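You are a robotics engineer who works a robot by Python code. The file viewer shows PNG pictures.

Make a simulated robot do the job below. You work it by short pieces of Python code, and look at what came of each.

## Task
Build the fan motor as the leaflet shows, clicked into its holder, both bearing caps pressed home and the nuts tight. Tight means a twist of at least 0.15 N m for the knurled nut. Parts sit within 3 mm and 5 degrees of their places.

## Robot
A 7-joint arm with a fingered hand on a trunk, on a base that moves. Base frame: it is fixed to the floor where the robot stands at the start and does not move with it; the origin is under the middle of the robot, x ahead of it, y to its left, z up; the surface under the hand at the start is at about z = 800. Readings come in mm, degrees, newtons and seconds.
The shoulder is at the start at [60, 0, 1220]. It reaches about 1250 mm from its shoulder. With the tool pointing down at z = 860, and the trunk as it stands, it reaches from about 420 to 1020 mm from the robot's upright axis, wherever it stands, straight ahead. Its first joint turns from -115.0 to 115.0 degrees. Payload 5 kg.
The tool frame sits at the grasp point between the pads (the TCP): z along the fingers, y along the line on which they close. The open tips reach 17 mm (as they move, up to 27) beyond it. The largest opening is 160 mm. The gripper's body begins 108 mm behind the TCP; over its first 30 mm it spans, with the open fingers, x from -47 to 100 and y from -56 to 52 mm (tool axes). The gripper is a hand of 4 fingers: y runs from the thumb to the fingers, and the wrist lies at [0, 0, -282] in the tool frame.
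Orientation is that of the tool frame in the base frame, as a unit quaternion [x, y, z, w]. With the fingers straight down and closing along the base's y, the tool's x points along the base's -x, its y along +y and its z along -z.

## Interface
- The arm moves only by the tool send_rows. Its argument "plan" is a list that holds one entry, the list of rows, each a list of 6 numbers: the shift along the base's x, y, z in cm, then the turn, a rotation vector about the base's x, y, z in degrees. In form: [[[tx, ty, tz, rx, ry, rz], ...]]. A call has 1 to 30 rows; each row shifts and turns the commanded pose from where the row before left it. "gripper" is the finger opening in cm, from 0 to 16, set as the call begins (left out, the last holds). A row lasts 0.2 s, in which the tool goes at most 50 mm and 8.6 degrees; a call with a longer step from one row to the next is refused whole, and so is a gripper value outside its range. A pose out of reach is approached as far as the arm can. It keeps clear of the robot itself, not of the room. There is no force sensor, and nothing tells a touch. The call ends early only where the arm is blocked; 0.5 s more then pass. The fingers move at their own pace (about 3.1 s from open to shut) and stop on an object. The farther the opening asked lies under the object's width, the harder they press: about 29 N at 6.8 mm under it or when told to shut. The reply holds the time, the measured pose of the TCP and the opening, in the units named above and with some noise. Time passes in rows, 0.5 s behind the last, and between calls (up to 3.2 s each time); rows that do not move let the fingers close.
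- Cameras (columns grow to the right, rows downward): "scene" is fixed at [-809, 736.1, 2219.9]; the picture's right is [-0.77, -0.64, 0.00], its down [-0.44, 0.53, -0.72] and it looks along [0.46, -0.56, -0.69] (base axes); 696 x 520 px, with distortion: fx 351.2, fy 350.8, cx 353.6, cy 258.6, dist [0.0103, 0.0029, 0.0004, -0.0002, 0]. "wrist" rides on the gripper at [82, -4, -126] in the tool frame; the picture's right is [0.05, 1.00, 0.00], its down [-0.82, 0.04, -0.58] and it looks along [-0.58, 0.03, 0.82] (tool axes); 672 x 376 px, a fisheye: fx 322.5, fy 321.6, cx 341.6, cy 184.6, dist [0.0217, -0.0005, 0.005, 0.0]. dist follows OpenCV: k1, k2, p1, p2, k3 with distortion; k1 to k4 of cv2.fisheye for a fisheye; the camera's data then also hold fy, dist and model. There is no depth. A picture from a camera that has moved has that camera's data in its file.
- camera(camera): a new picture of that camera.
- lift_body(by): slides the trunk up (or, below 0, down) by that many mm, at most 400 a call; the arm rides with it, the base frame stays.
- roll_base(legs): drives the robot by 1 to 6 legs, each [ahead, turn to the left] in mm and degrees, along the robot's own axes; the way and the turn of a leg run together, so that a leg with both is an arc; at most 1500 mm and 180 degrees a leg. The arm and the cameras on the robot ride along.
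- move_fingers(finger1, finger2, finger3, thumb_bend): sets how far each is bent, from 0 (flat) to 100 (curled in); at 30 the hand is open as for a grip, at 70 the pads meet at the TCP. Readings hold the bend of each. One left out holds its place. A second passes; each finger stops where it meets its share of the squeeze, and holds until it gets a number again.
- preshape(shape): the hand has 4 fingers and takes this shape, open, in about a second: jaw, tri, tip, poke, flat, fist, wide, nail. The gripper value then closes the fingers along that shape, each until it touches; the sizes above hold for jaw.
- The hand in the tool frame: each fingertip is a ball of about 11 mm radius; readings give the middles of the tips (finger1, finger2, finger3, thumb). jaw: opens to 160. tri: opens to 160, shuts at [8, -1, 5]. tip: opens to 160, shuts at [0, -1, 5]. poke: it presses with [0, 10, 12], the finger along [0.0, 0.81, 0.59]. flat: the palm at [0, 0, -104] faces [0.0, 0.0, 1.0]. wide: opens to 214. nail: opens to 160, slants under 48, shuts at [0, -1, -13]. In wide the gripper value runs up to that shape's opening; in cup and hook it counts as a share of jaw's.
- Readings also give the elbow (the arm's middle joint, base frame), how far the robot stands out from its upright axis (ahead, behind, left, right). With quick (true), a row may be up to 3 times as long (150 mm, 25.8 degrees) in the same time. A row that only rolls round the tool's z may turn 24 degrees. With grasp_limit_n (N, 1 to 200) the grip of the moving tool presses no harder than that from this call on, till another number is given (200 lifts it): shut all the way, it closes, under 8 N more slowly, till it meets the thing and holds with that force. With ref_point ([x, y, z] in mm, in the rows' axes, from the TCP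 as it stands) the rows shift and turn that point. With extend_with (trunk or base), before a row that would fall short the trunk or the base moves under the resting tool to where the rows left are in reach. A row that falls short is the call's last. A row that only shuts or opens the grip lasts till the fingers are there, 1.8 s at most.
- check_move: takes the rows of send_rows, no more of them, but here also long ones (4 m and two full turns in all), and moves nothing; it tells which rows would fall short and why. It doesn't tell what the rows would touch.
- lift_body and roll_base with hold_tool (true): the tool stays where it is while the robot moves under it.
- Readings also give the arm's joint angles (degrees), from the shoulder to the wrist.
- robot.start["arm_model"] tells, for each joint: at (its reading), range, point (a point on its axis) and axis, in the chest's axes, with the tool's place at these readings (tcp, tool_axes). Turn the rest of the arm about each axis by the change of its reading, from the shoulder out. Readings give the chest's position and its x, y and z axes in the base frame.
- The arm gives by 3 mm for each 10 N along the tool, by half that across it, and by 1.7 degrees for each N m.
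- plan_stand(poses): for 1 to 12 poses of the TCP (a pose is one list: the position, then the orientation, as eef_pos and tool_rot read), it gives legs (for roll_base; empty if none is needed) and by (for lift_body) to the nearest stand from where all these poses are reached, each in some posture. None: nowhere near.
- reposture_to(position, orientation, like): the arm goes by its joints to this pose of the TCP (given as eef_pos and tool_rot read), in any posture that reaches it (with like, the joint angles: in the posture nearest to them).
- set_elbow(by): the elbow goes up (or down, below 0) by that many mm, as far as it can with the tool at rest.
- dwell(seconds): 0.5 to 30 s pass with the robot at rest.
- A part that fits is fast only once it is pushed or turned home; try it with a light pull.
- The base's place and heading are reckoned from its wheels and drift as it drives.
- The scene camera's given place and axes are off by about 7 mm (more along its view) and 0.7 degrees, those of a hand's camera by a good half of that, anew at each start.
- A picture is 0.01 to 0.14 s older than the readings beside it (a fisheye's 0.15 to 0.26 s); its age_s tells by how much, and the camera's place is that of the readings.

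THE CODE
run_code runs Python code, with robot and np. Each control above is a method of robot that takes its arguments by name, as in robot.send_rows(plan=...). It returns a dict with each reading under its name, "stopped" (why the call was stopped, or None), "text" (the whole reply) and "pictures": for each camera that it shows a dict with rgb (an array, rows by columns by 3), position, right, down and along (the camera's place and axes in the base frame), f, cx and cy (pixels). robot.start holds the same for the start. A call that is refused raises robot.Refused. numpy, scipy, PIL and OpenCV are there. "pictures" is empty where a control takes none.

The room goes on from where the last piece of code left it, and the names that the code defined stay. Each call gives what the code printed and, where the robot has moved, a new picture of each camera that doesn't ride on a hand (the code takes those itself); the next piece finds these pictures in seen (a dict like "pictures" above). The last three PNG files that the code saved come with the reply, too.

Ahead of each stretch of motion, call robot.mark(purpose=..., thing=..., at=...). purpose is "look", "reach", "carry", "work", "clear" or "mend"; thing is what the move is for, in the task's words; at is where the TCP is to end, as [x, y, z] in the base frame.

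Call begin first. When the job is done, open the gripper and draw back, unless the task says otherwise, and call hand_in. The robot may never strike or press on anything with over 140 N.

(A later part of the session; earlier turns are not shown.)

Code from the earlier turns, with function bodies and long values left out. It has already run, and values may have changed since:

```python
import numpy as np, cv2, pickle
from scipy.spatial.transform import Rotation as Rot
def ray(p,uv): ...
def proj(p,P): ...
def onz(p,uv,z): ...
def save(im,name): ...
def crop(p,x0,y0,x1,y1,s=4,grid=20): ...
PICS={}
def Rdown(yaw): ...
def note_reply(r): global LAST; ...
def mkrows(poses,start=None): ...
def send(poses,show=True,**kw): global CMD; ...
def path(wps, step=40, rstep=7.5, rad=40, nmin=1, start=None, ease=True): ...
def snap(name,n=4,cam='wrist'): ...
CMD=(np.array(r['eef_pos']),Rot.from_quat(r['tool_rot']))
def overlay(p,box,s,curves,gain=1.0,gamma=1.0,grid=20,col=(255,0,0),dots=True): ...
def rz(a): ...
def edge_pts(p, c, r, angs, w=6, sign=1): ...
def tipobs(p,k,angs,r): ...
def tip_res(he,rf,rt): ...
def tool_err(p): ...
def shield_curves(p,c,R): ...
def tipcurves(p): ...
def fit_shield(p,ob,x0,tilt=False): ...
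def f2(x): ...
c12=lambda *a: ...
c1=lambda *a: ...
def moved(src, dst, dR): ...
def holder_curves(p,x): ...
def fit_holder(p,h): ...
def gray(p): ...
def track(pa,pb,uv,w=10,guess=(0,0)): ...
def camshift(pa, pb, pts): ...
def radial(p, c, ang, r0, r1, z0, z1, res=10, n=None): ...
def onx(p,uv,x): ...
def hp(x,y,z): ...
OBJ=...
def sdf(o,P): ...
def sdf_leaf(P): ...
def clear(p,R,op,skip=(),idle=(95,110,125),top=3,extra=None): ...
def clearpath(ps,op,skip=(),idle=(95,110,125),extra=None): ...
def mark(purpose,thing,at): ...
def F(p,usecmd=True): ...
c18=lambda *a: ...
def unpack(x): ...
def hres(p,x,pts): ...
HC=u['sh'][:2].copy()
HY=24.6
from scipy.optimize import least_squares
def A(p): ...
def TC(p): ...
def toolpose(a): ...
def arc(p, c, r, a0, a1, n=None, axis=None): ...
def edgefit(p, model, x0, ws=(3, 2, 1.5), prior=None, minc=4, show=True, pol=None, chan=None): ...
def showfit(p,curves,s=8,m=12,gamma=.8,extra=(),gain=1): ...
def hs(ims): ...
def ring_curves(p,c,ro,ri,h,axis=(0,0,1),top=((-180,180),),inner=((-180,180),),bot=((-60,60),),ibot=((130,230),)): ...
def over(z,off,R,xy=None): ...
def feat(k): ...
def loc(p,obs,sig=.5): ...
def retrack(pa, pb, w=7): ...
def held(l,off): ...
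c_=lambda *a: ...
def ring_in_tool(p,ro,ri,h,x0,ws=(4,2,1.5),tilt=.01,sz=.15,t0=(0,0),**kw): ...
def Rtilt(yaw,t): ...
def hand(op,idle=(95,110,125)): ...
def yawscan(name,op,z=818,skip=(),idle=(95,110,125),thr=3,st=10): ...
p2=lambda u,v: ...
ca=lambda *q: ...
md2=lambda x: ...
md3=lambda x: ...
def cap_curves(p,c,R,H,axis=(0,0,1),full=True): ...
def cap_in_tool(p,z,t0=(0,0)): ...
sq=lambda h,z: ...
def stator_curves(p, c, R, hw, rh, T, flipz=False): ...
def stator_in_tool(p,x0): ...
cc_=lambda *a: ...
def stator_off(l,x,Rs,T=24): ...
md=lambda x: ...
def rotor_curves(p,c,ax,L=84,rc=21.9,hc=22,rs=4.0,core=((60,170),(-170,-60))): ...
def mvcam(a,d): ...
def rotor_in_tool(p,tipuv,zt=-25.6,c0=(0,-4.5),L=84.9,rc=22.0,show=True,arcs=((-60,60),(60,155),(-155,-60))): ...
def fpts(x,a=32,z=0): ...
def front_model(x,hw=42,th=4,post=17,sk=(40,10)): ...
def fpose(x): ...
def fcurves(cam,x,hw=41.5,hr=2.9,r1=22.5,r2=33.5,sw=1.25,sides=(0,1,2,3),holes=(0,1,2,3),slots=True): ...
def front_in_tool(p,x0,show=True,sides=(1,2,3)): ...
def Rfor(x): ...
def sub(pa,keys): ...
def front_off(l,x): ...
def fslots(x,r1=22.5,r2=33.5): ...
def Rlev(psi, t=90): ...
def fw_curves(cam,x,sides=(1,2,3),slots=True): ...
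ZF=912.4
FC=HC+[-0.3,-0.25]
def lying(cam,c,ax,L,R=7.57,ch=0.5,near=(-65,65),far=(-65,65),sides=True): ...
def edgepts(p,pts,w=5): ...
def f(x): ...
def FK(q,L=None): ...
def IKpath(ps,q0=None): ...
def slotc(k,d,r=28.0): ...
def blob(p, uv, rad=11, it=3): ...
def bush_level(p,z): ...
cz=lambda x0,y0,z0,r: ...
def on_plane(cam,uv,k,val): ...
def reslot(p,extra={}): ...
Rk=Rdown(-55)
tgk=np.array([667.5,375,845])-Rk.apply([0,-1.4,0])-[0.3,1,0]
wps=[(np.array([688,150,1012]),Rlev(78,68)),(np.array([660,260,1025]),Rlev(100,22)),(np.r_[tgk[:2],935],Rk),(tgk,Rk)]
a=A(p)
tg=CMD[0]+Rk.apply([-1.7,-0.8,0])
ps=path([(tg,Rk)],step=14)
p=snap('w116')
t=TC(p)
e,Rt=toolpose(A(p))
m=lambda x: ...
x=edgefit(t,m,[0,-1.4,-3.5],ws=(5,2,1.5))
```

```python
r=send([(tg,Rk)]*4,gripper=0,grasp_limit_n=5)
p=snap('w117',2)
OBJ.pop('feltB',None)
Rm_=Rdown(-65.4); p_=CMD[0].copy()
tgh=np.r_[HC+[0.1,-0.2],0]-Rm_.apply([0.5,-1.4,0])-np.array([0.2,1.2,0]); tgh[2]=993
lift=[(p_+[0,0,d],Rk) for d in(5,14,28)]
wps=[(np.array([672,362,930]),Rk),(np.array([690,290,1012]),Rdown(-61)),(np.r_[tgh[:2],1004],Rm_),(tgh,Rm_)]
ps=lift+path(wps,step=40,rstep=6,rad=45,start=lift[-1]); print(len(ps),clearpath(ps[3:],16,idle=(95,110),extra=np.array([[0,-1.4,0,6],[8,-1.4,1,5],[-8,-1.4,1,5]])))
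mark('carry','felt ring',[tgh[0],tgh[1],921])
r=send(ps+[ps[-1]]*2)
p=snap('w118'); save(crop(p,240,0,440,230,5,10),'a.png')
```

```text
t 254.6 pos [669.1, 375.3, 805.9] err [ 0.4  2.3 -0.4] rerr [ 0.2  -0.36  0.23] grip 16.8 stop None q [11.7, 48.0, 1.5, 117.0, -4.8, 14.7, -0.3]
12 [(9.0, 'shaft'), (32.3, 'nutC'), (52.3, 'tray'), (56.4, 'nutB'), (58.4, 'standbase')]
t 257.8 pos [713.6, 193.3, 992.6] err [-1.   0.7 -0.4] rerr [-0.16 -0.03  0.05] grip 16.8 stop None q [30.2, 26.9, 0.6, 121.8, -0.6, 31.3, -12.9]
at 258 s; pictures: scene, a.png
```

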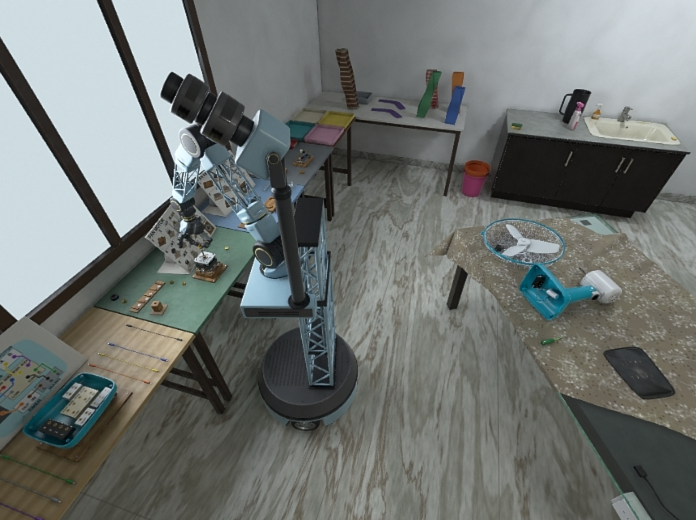

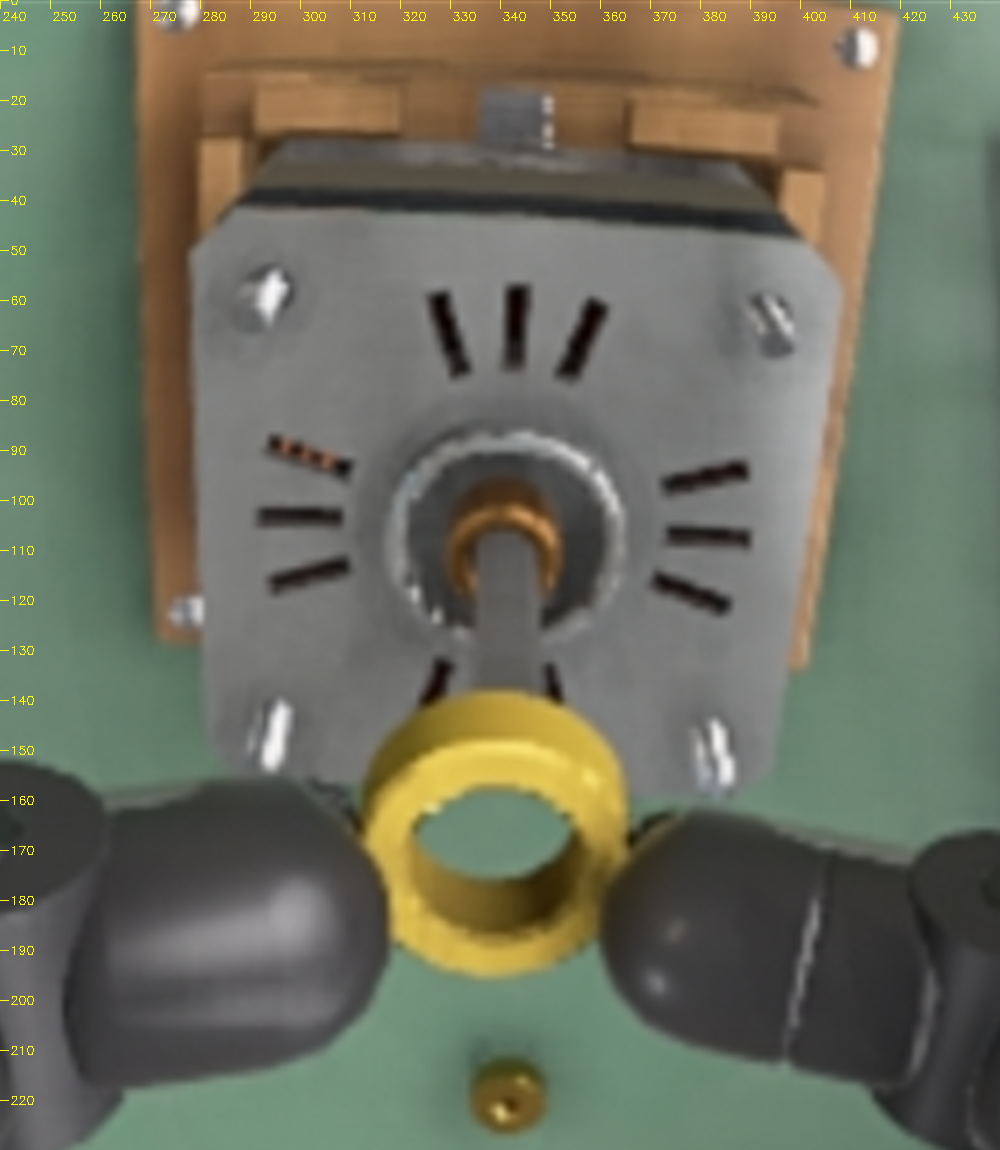

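```python
def locplate(p,sides=None,slots=None,extra=None,ws=(4,2,1.5),show=True):
    # camera from the front shield's far/side edges and slot sides (edge fit), with the readings as prior
    a=A(p); e,Rt=toolpose(a); c=np.r_[FC,ZF]; L=[]
    t=TC(p); Hs=hand(LAST['grip_width'] if p['reply']['grip_width'] is None else p['reply']['grip_width'],(100,125))
    uvh=proj(t,Hs[:,:3]); rad=Hs[:,3]/np.linalg.norm(Hs[:,:3]-t['position'],axis=1)*325+3; ok=(Hs[:,2]>-100)
    uvh,rad=uvh[ok],rad[ok]
    occ=[(proj(a,q)[0],r_*325/np.linalg.norm(q-a['position'])+2) for q,r_ in (OCC or [])]
    occ+=[(proj(t,q)[0],r_*325/np.linalg.norm(q-t['position'])+2) for q,r_ in (extra or [])]
    def vis(P):
        q=proj(a,P); v=(q[:,0]>5)&(q[:,0]<667)&(q[:,1]>5)&(q[:,1]<365)&(np.linalg.norm(q[:,None]-uvh[None],axis=2)>rad[None]).all(1)
        for u,r_ in occ: v&=np.linalg.norm(q-u,axis=1)>r_
        return v
    for k in range(4):
        n=rz(HY+90*k)@np.array([1.,0,0])
        if (a['position']-c)@n<42:
            P=np.array([c+rz(HY+90*k)@np.array([42.2,s,0]) for s in np.linspace(-34,34,18)]); v=vis(P)
            if v.sum()>=4: L.append(P[v])
        for d in(-18,0,18):
            u=rz(HY+90*k+d)@np.array([0,1.,0]); mid=c+rz(HY+90*k+d)@np.array([28,0,0]); dv=a['position']-mid
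            for s in(-1,1):
                if s*(u@dv)>-0.12*dv[2]:   # the rim that hides the slot's wall
                    P=np.array([c+rz(HY+90*k+d)@np.array([rr,s*1.4,0]) for rr in np.linspace(25,31.5,4)])
                    if vis(P).all(): L.append(P)
    def back(d):  # move the model instead of the camera
        D=Rot.from_rotvec(d[3:],degrees=True).as_matrix(); return [(P-e-d[:3])@D+e for P in L]
    d=edgefit(a,back,np.zeros(6),ws=ws,prior=lambda d:np.r_[d[:3]/2.5,d[3:]/.18],minc=2.5,show=show)
    p['loc']=mvcam(a,d); p['curves']=L; return p['loc']
OCC=[(np.r_[HC,z],4.5) for z in np.arange(914,978,4)]+[(hp(32*sx,32*sy,z),3) for sx in(1,-1) for sy in(1,-1) for z in(914,918,922,926)]
FELT=[(np.array([0.5,-1.4,z]),13.5) for z in(-3,6)]
l=locplate(p,extra=FELT,ws=(3,1.5,1.2))
m=lambda x:[arc(l,[x[0],x[1],ZF+11.3],7.3,-150,150),arc(l,[x[0],x[1],ZF],7.55,-50,50)]
xbu=edgefit(l,m,[*HC],ws=(2,1.5),chan=[.7,0,-.7]); print('bush',xbu-HC)
save(showfit(l,p['curves']+m(xbu)+[arc(l,[*FC,ZF+7],13.5,-150,150),arc(l,[*FC,ZF+7],15.75,-150,150)],8),'a.png')
t=TC(p)
def felt_fit(p,x0):
    t=TC(p)
    def m(x):
        ax=np.array([np.radians(x[3]),np.radians(x[4]),-1]); ax/=np.linalg.norm(ax); c=np.array(x[:3])
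        return [arc(t,c,12.85,140,220,axis=ax),arc(t,c,12.85,-60,60,axis=ax),arc(t,c,7.97,-80,80,axis=ax),arc(t,c-ax*9.3,12.85,-70,70,axis=ax),arc(t,c-ax*9.3,7.97,130,230,axis=ax)]
    x=edgefit(t,m,x0,ws=(3,2,1.5),prior=lambda x:np.array([(x[2]+3.3)/.1,x[4]/3])); ax=np.array([np.radians(x[3]),np.radians(x[4]),-1]); return x,x[:3]-ax*9.3,showfit(t,m(x),8,8)
x0_,b0_,im0=felt_fit(PICS['w116'],[0.5,-0.4,-3.3,0,0]); xf,botf,im=felt_fit(p,[0.5,-1.4,-3.3,0,0]); save(hs([im0,im]),'b.png'); print(b0_,botf); q=held(l,botf)
```

```text
fit [-0.74  0.06  0.51  0.03 -0.02  0.08] sd [0.26 0.28 0.24 0.18 0.17 0.09] used 80/80 rms 0.32
fit [713.43 193.  ] sd [0.07 0.08] used 44/66 rms 0.56
bush [ 0.23743308 -0.83889039]
fit [ 0.61 -0.45 -3.31 -0.28  0.45] sd [0.07 0.05 0.1  0.25 0.43] used 98/98 rms 0.32
fit [ 0.98 -0.84 -3.31  1.56  1.12] sd [0.07 0.06 0.1  0.28 0.47] used 95/98 rms 0.43
[ 0.65640435 -0.52196544  5.99143034] [ 0.72289026 -1.01915125  5.99232478]
held point [711.78 193.36 986.8 ] from axis [-1.42 -0.48] in holder axes [-1.49  0.15] tilt [-0.06  0.08]
at 258 s; pictures: a.png, b.png
```

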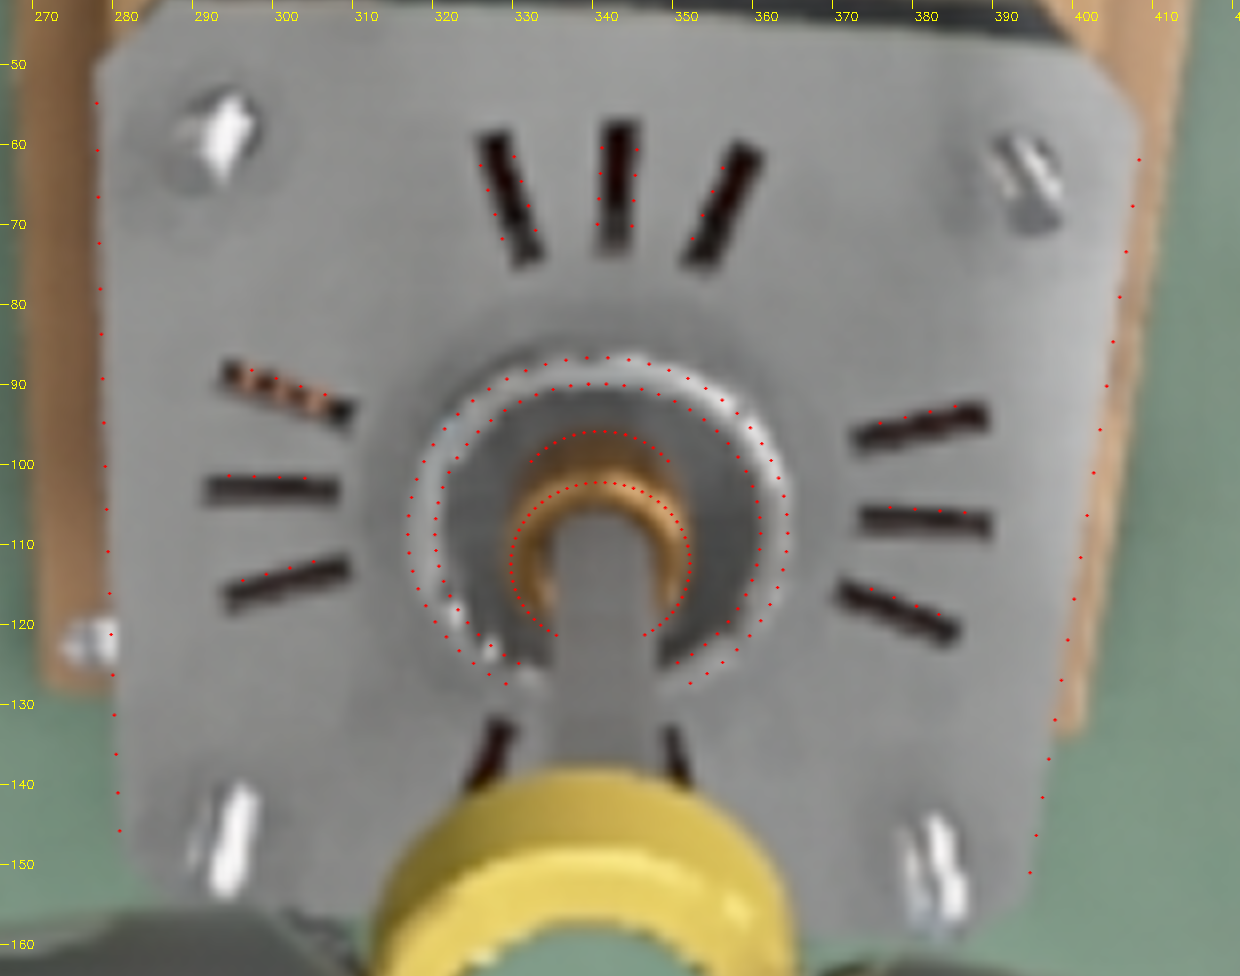

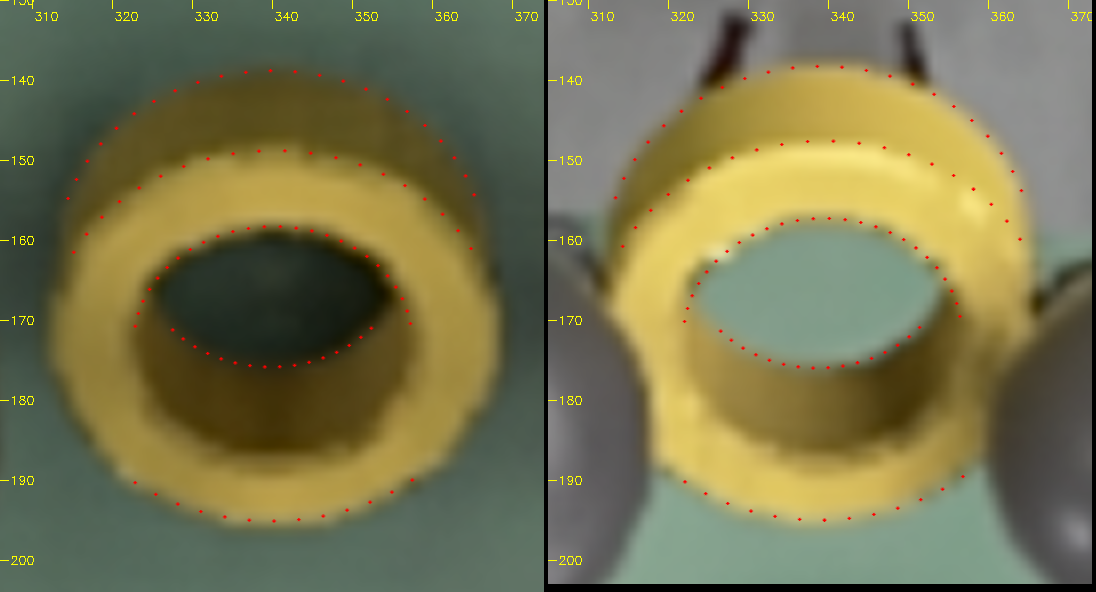

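```python
tg=CMD[0]+[1.1,0.05,-59]
ps=path([(np.r_[tg[:2],984],Rm_),(tg,Rm_)],step=14,rad=4); r=send(ps+[ps[-1]])
p=snap('w119'); 
l=locplate(p,extra=FELT,ws=(4,2,1.2)); save(overlay(p,(240,60,440,260),5,[proj(l,c) for c in p['curves']],gamma=.8,grid=10),'a.png')
xf,botf,im=felt_fit(p,xf); q=held(l,botf)
```

```text
t 259.4 pos [716.6, 193.6, 932.3] err [ 0.9  1.  -1.7] rerr [-0.16 -0.03  0.05] grip 16.8 stop None q [30.1, 33.1, 0.4, 121.9, -0.7, 25.0, -12.9]
fit [-1.17 -0.59  1.94  0.04 -0.08  0.18] sd [0.12 0.14 0.22 0.18 0.19 0.12] used 53/54 rms 0.35
fit [ 1.02 -0.89 -3.33  0.43  0.52] sd [0.07 0.05 0.11 0.38 0.55] used 80/98 rms 0.47
held point [713.68 193.2  929.3 ] from axis [ 0.48 -0.65] in holder axes [ 0.17 -0.79] tilt [-0.12  0.16]
at 259 s; pictures: scene, a.png
```

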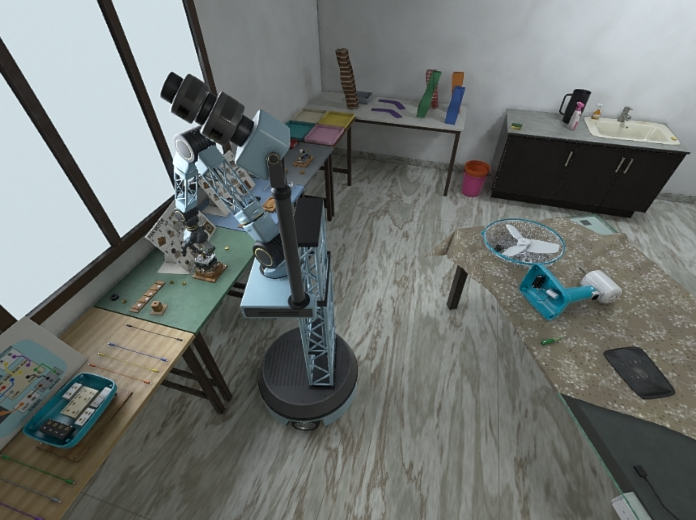

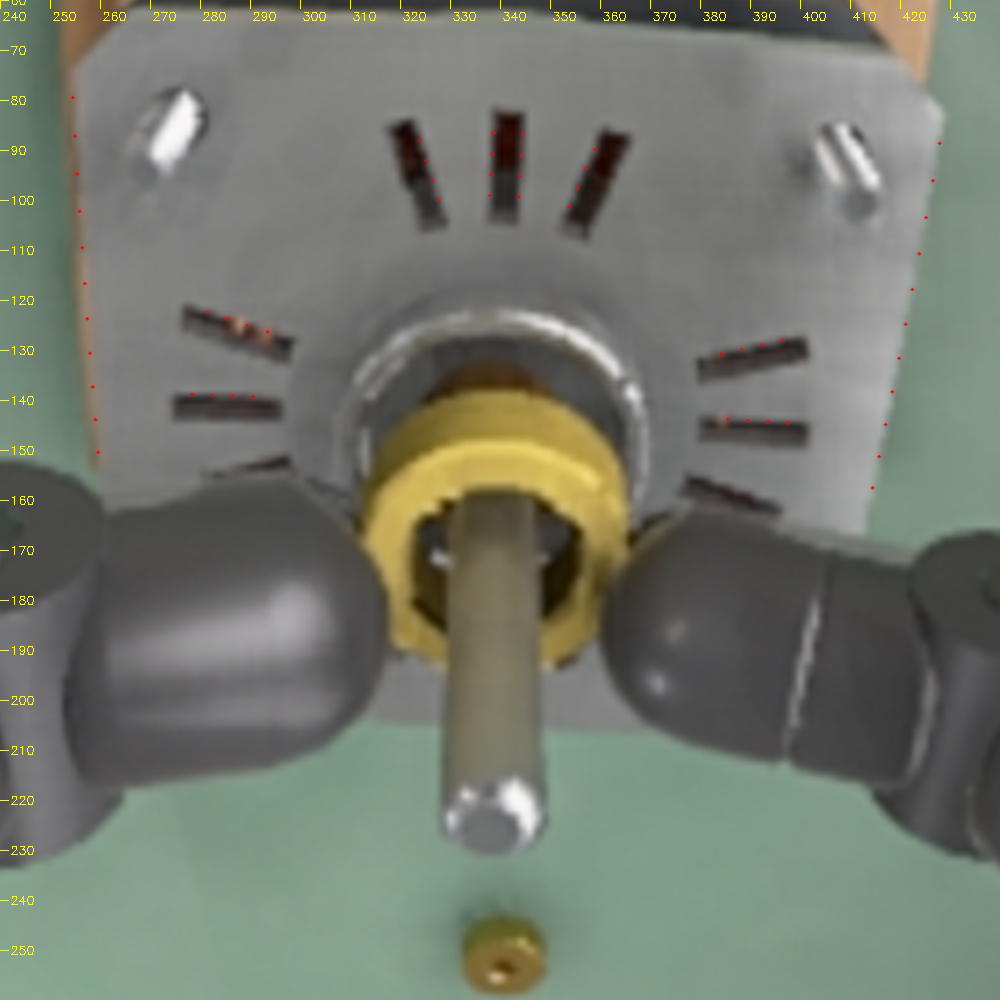

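```python
p_=CMD[0]+[-0.4,0.2,0]
r=send([(p_+[0,0,-d],Rm_) for d in(2,4,6,8,8)])
p=snap('w120'); 
l=locplate(p,extra=FELT,ws=(4,2,1.2)); save(crop(p,285,110,395,220,9,10),'a.png')
xf,botf,im=felt_fit(p,xf); q=held(l,botf)
```

```text
t 260.9 pos [714.7, 193.5, 925.0] err [-0.6  0.7 -1. ] rerr [-0.16 -0.03  0.05] grip 16.8 stop None q [30.0, 33.9, 0.4, 122.0, -0.7, 24.1, -12.8]
fit [-0.38 -0.68 -0.38  0.13 -0.01 -0.03] sd [0.09 0.12 0.15 0.16 0.14 0.11] used 59/60 rms 0.29
fit [ 0.96 -1.48 -3.31  2.01 -1.96] sd [0.07 0.05 0.1  0.4  0.54] used 78/98 rms 0.51
held point [713.19 192.9  918.98] from axis [-0.01 -0.94] in holder axes [-0.4  -0.85] tilt [-0.06 -0.01]
at 261 s; pictures: scene, a.png
```

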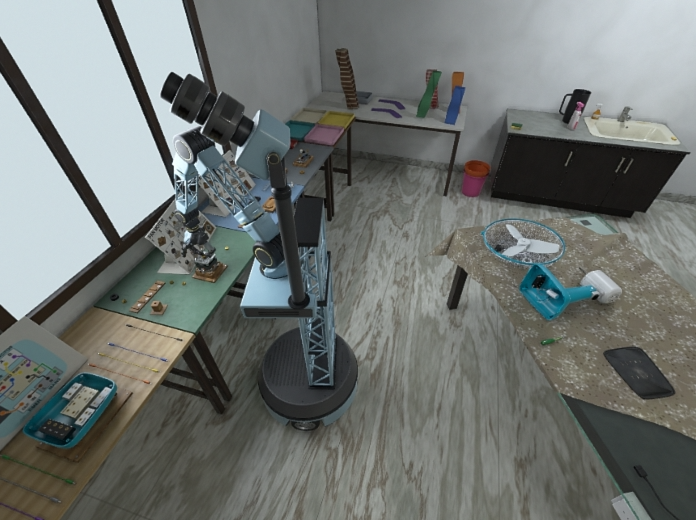

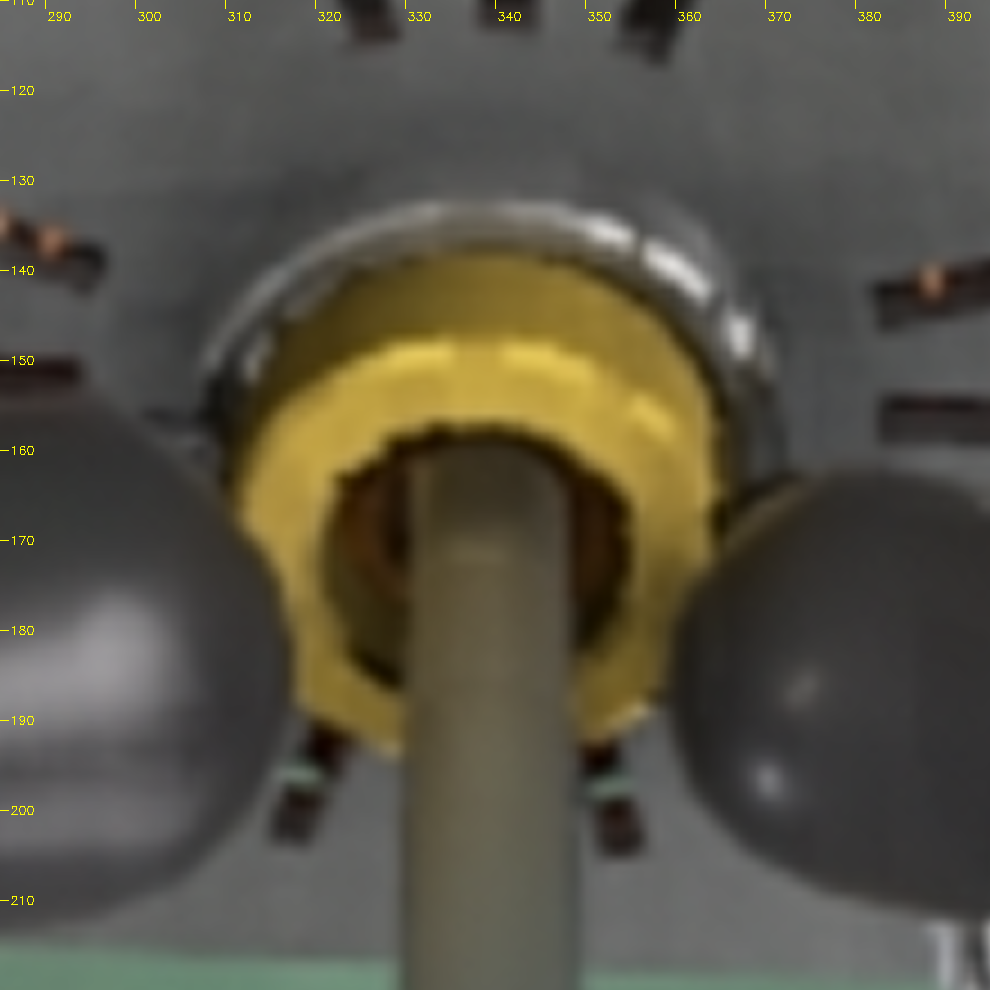

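```python
p_=CMD[0]+[-0.15,0.45,0]
r=send([(p_+[0,0,-d],Rm_) for d in(0.8,2.2,3.8,3.8)])
p=snap('w121'); 
l=locplate(p,extra=FELT,ws=(4,2,1.2)); save(crop(p,285,110,395,220,9,10),'a.png')
xf,botf,im=felt_fit(p,xf); q=held(l,botf)
```

```text
t 261.8 pos [715.9, 192.4, 921.2] err [ 0.8 -0.9 -1. ] rerr [-0.16 -0.03  0.05] grip 16.7 stop None q [30.0, 34.4, 0.3, 122.0, -0.7, 23.6, -12.8]
fit [-0.74 -0.5   1.54  0.11  0.02  0.07] sd [0.08 0.12 0.16 0.16 0.14 0.12] used 57/57 rms 0.26
fit [ 1.07 -1.45 -3.31  1.2  -0.97] sd [0.08 0.06 0.1  0.49 0.64] used 76/98 rms 0.64
held point [712.89 193.14 916.4 ] from axis [-0.3 -0.7] in holder axes [-0.57 -0.51] tilt [-0.  0.]
at 262 s; pictures: scene, a.png
```

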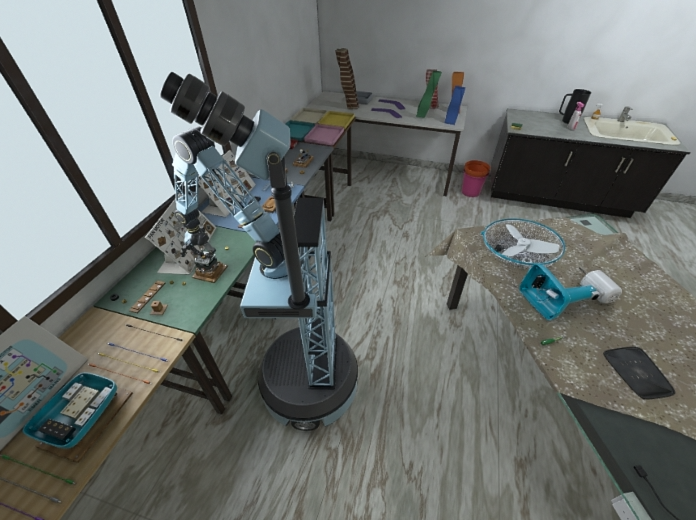

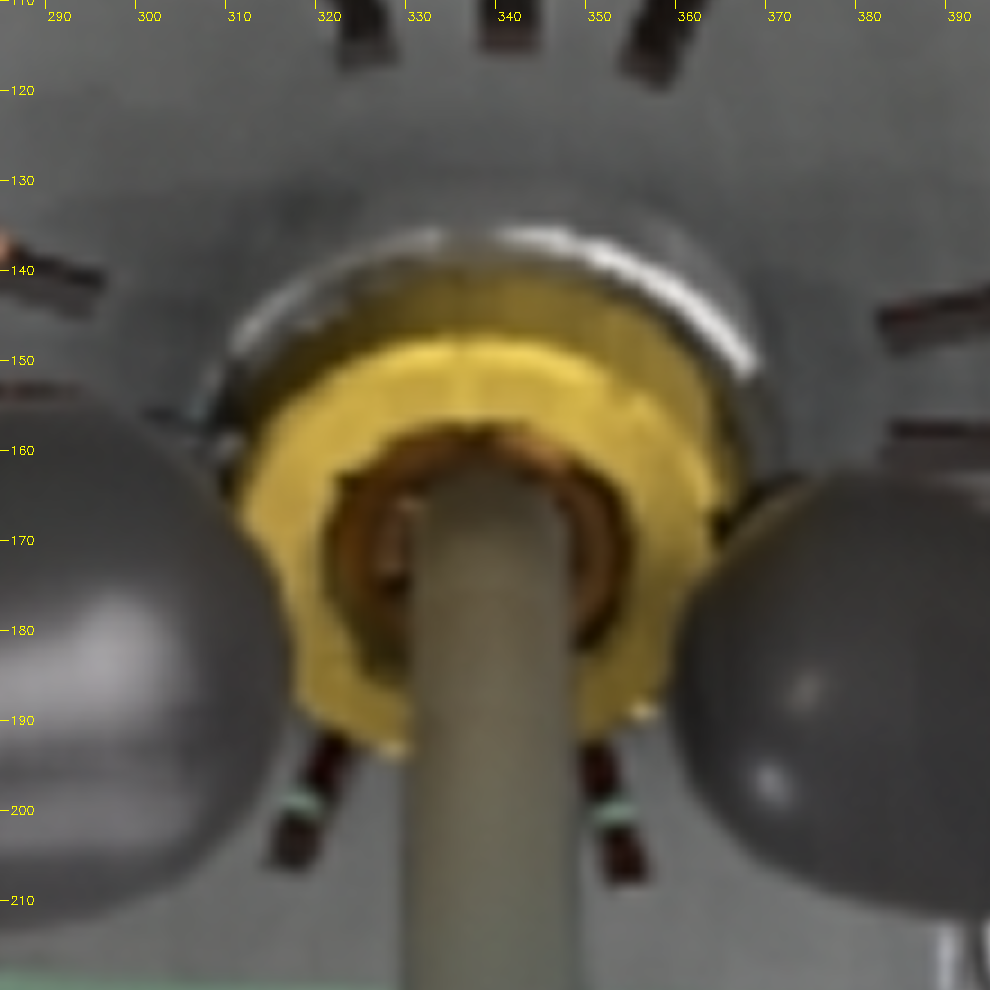

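```python
p_=CMD[0].copy()
mark('clear','felt ring',[p_[0],p_[1],1000])
ps=[(p_,Rm_)]*3+path([(np.r_[p_[:2],1002],Rm_)],step=28,start=(p_,Rm_))
r=send(ps+[ps[-1]],gripper=4.2)
p=snap('w122'); l=locplate(p,ws=(4,2,1.2))
m=lambda x:[arc(l,[x[0],x[1],x[2]],12.85,-155,155),arc(l,[x[0],x[1],x[2]],7.97,-130,130)]
x=edgefit(l,m,[*FC,ZF+9.3],ws=(2.5,1.5),chan=[.5,.4,-.9],prior=lambda x:(x[:2]-FC)/.3); print(x-np.r_[HC,ZF])
save(hs([showfit(l,m(x),10),crop(p,300,70,380,150,7,10)]),'a.png')
yawscan('capB',42,809.5,idle=(100,125),thr=2)
```

```text
t 264.8 pos [715.9, 194.3, 1000.5] err [ 0.8  1.  -1.5] rerr [-0.06 -0.1   0.05] grip 41.1 stop None q [30.0, 26.2, 0.4, 121.5, -0.5, 32.3, -13.0]
fit [-1.03 -0.03  0.96 -0.03 -0.16  0.02] sd [0.51 0.28 0.26 0.16 0.31 0.1 ] used 102/103 rms 0.34
fit [710.89 197.64 932.27] sd [0.12 0.22 0.62] used 79/94 rms 0.66
[-2.30441561  3.79811142 19.86600907]
capB [(-300, 30.7, 'nutD'), (-290, 20.6, 'nutD'), (-280, 10.4, 'tray'), (-270, 7.7, 'tray'), (-260, 5.5, 'nutD'), (-250, 5.2, 'nutD'), (-240, 7.3, 'nutD'), (-230, 7.2, 'tray'), (-220, 7.8, 'tray'), (-210, 10.7, 'tray'), (-200, 17.7, 'tray'), (-190, 29.1, 'tray'), (-180, 44.2, 'tray'), (-170, 52.8, 'nutD'), (-160, 52.9, 'nutD'), (-150, 47.4, 'nutD'), (-140, 41.7, 'nutD'), (-130, 35.7, 'nutD'), (-120, 28.5, 'nutD'), (-110, 20.6, 'nutD'), (-100, 12.6, 'nutD'), (-90, 6.3, 'nutD'), (-80, 3.0, 'nutD'), (-70, 2.7, 'nutD'), (-60, 4.9, 'nutD'), (-50, 10.3, 'nutD'), (-40, 17.9, 'nutD'), (-30, 26.0, 'nutD'), (-20, 33.5, 'nutD'), (-10, 39.9, 'nutD'), (0, 45.6, 'nutD'), (10, 51.1, 'nutD'), (20, 54.4, 'nutD'), (30, 49.2, 'nutD'), (40, 43.9, 'nutD'), (50, 37.9, 'nutD'), (60, 30.7, 'nutD'), (70, 20.6, 'nutD'), (80, 10.4, 'tray'), (90, 7.7, 'tray'), (100, 5.5, 'nutD')]
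at 265 s; pictures: scene, a.png
```

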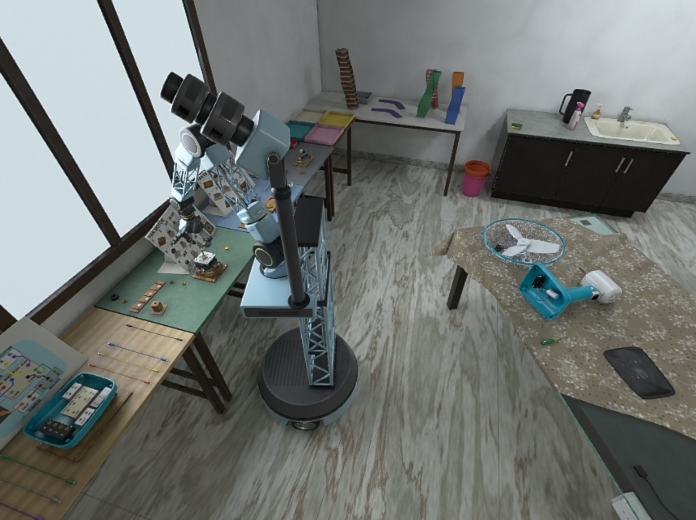

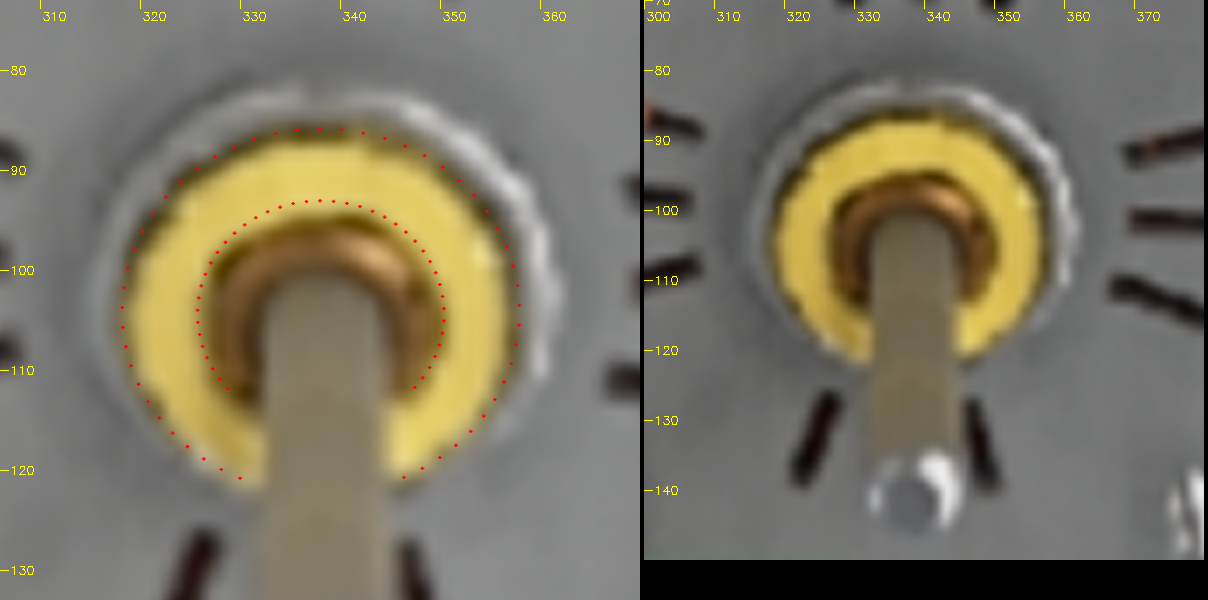

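```python
save(showfit(l,[arc(l,[*FC,ZF+9.3],12.6,-155,155),arc(l,[*FC,ZF+9.3],8.1,-130,130),arc(l,[*FC,ZF+7],15.75,-130,130)],12),'a.png')
a=PICS['w111']['loc']; P=onz(a,[(372,112.5),(400,127),(420,137),(278,71),(330,96)],800); print(P.round(0),(P[:,:2]@[0.909,0.416]).round(0), 'cap',np.array([917,627])@[0.909,0.416])
save(crop(PICS['w111'],260,0,480,160,6,20),'b.png')
nW=np.array([0.909,0.416,0])
for dW in(1200,1230,1260):
    for uv in((290,32),(370,60),(450,90),(315,13),(450,50)):
        d=ray(a,uv)[0]; print(dW,uv,(a['position']+d*(dW-a['position']@nW)/(d@nW)).round(0),end=' | ')
    print()
print(onz(a,(374.5,124),814.5),onz(a,(346,131),813))
```

```text
[[ 942.  713.  800.]
 [ 977.  632.  800.]
 [1001.  584.  800.]
 [ 762. 1081.  800.]
 [ 871.  829.  800.]] [1153. 1151. 1152. 1142. 1136.] cap 1094.385
1200 (290, 32) [ 805. 1125.  918.] | 1200 (370, 60) [956. 795. 904.] | 1200 (450, 90) [1051.  587.  902.] | 1200 (315, 13) [ 860. 1005.  992.] | 1200 (450, 50) [1044.  603.  980.] | 
1230 (290, 32) [ 812. 1182.  909.] | 1230 (370, 60) [971. 834. 894.] | 1230 (450, 90) [1072.  615.  892.] | 1230 (315, 13) [ 870. 1055.  987.] | 1230 (450, 50) [1064.  632.  974.] | 
1260 (290, 32) [ 819. 1239.  899.] | 1260 (370, 60) [987. 873. 884.] | 1260 (450, 90) [1092.  643.  882.] | 1260 (315, 13) [ 880. 1106.  982.] | 1260 (450, 50) [1084.  660.  968.] | 
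[[913.39682976 623.33474106 814.5       ]] [[847.68285016 603.07220016 813.        ]]
at 265 s; pictures: a.png, b.png
```

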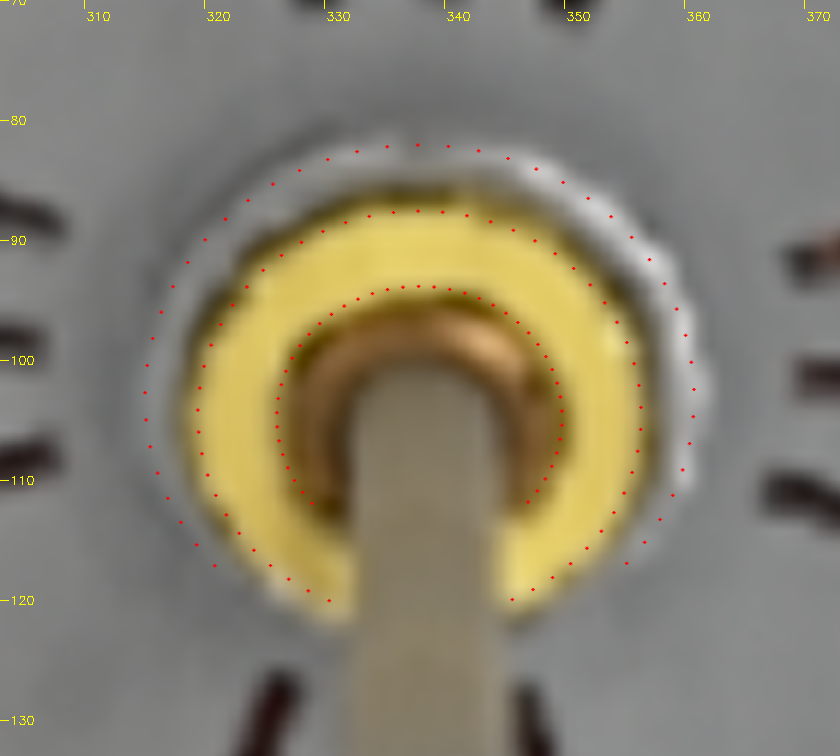

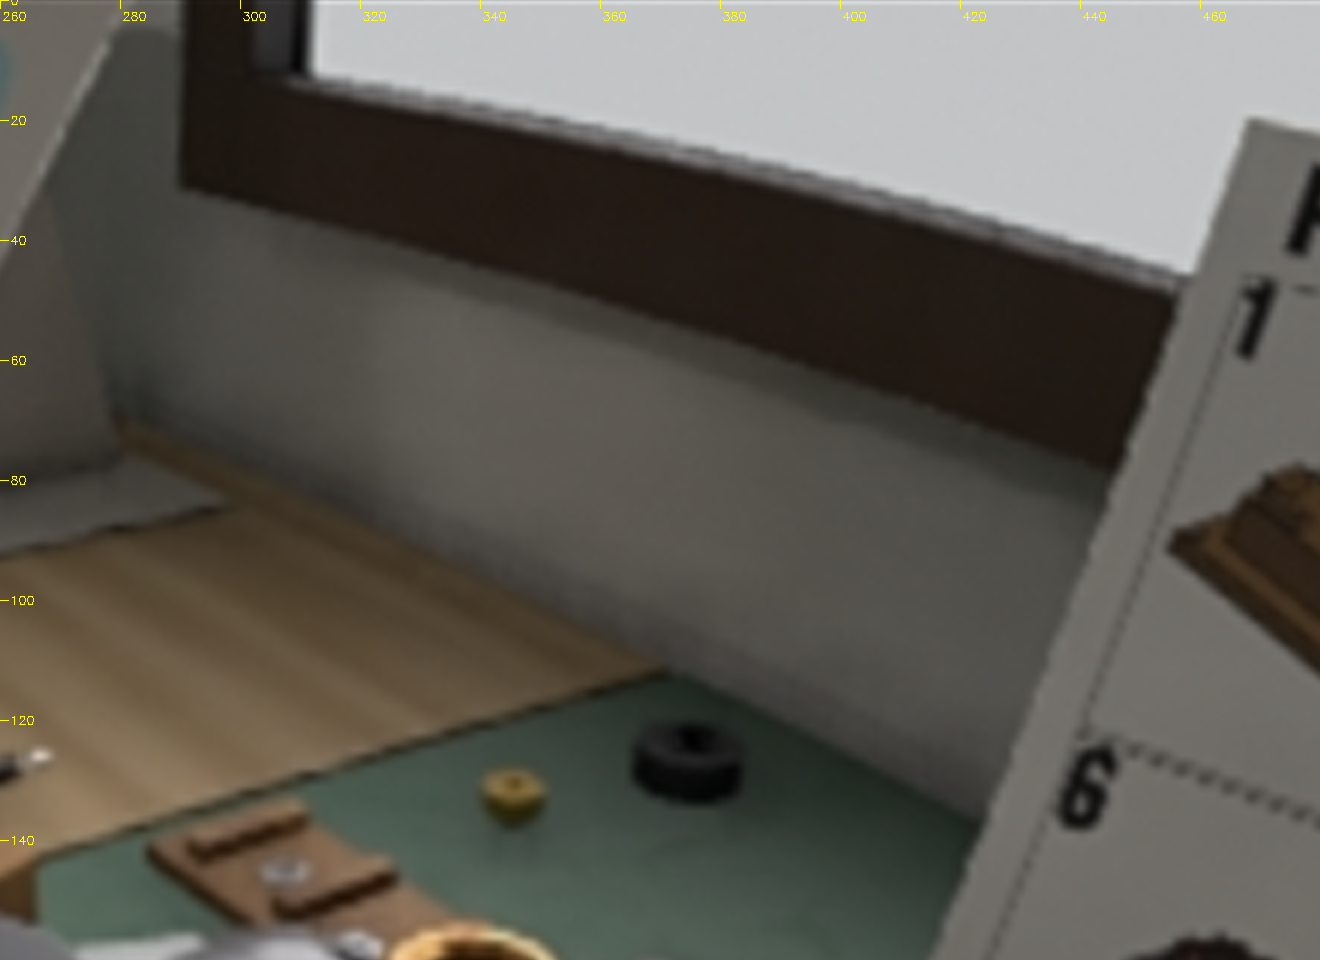

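```python
ps_=snap('s123',6,'scene'); save(crop(ps_,0,170,240,380,5,20),'a.png')
save(np.vstack([crop(PICS[n],0,0,672,200,2,50) for n in('w114','w89')]),'b.png')
ims=[]
for n in('w3','w5','w6'): ims.append(crop(PICS[n],0,0,672,376,1.2,50)); print(n,A(PICS[n])['position'].round(0))
save(np.vstack([hs(ims[:2]),hs([ims[2],ims[2]*0])]),'c.png')
```

```text
w3 [ 754.  472. 1116.]
w5 [854. 525. 976.]
w6 [859. 528. 954.]
at 265 s; pictures: a.png, b.png, c.png
```

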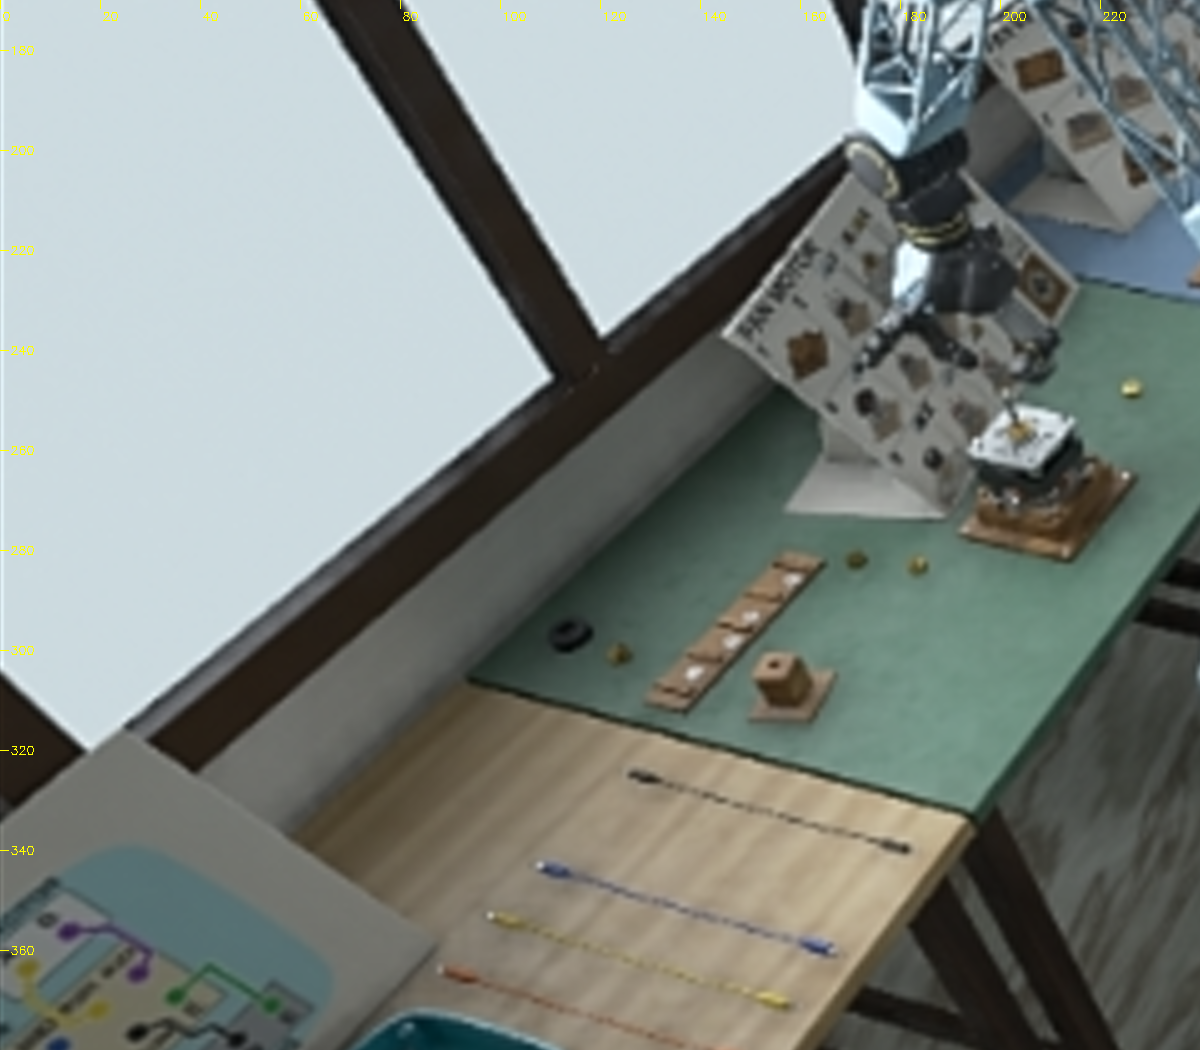

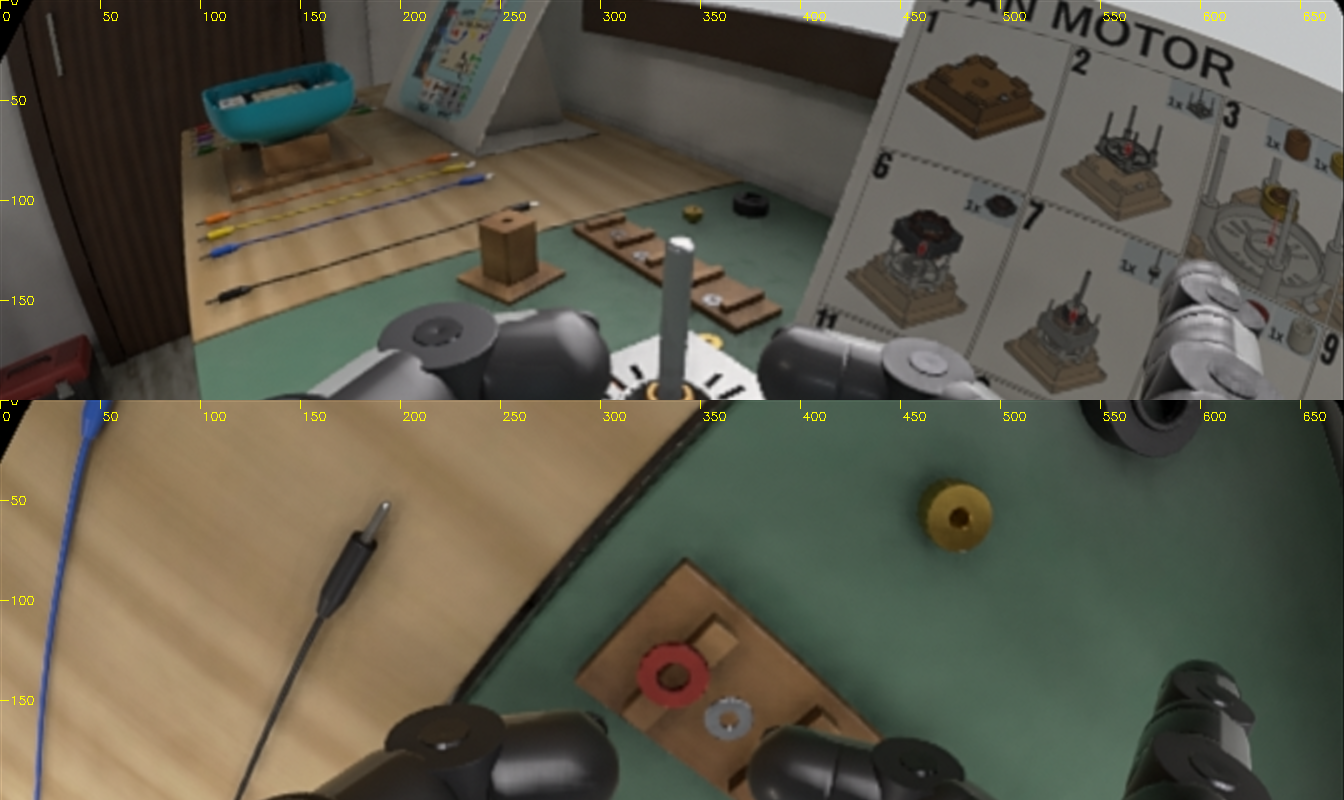

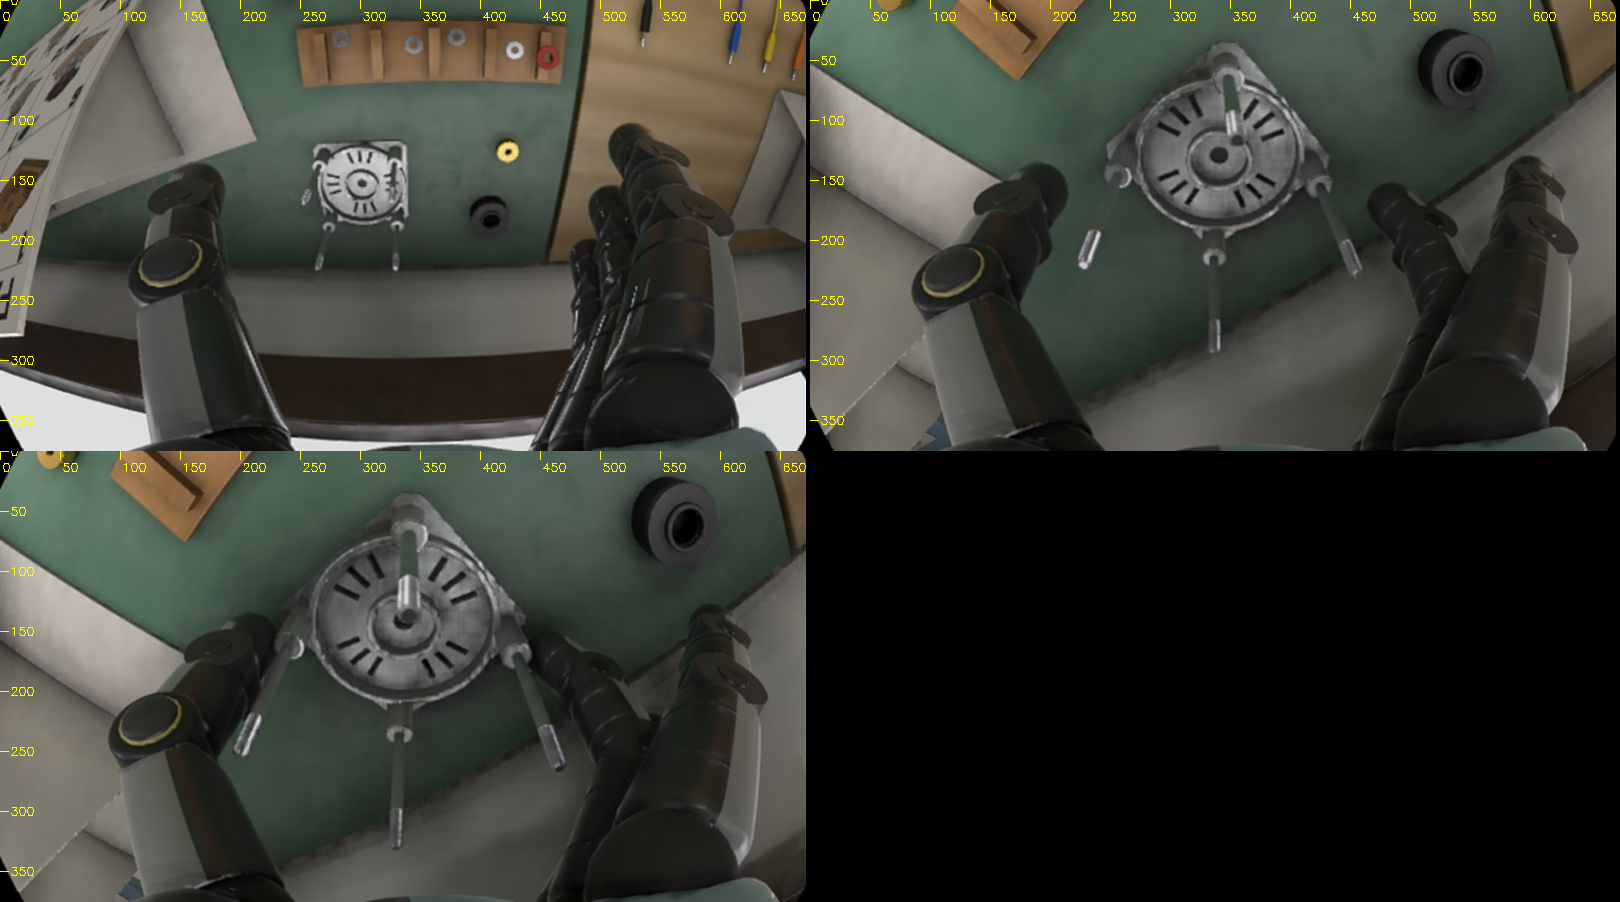

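```python
obsW=[(A(PICS['w3']),[(250,294),(340,298.5),(440,298)]),(PICS['w111']['loc'],[(290,31.5),(370,54),(444,77.5)]),(A(PICS['w114']),[(292,15),(360,33),(440,55)]),(A(PICS['w5']),[(670,303),(620,345)])]
def f(x):
    n=np.array([np.cos(np.radians(x[2])),np.sin(np.radians(x[2])),0]); r=[]
    for a,us in obsW:
        for u in us:
            d=ray(a,u)[0]; s=(x[0]-(a['position']-[917,627,0])@n)/(d@n); r.append((a['position']+d*s)[2]-x[1])
    return np.array(r)
so=least_squares(f,[70,910,25]); print(so.x.round(1),so.fun.round(1))
a=A(PICS['w3']); P=onz(a,[(250,222),(340,223.5),(440,221)],800); print(((P[:,:2]-[917,627])@[0.906,0.423]).round(0), onz(a,(409,179),814.5))
a=A(PICS['w5']); print(onz(a,(546,59),816))
```

```text
[ 57.6 935.   24.1] [-2.8  0.   4.2 -2.2 -2.4  1.8  2.6 -8.4 -7.3  5.4  9.1]
[75. 79. 81.] [[915.81005504 627.09969813 814.5       ]]
[[917.12059097 628.32199238 816.        ]]
at 265 s; pictures: none, as the robot has not moved
```

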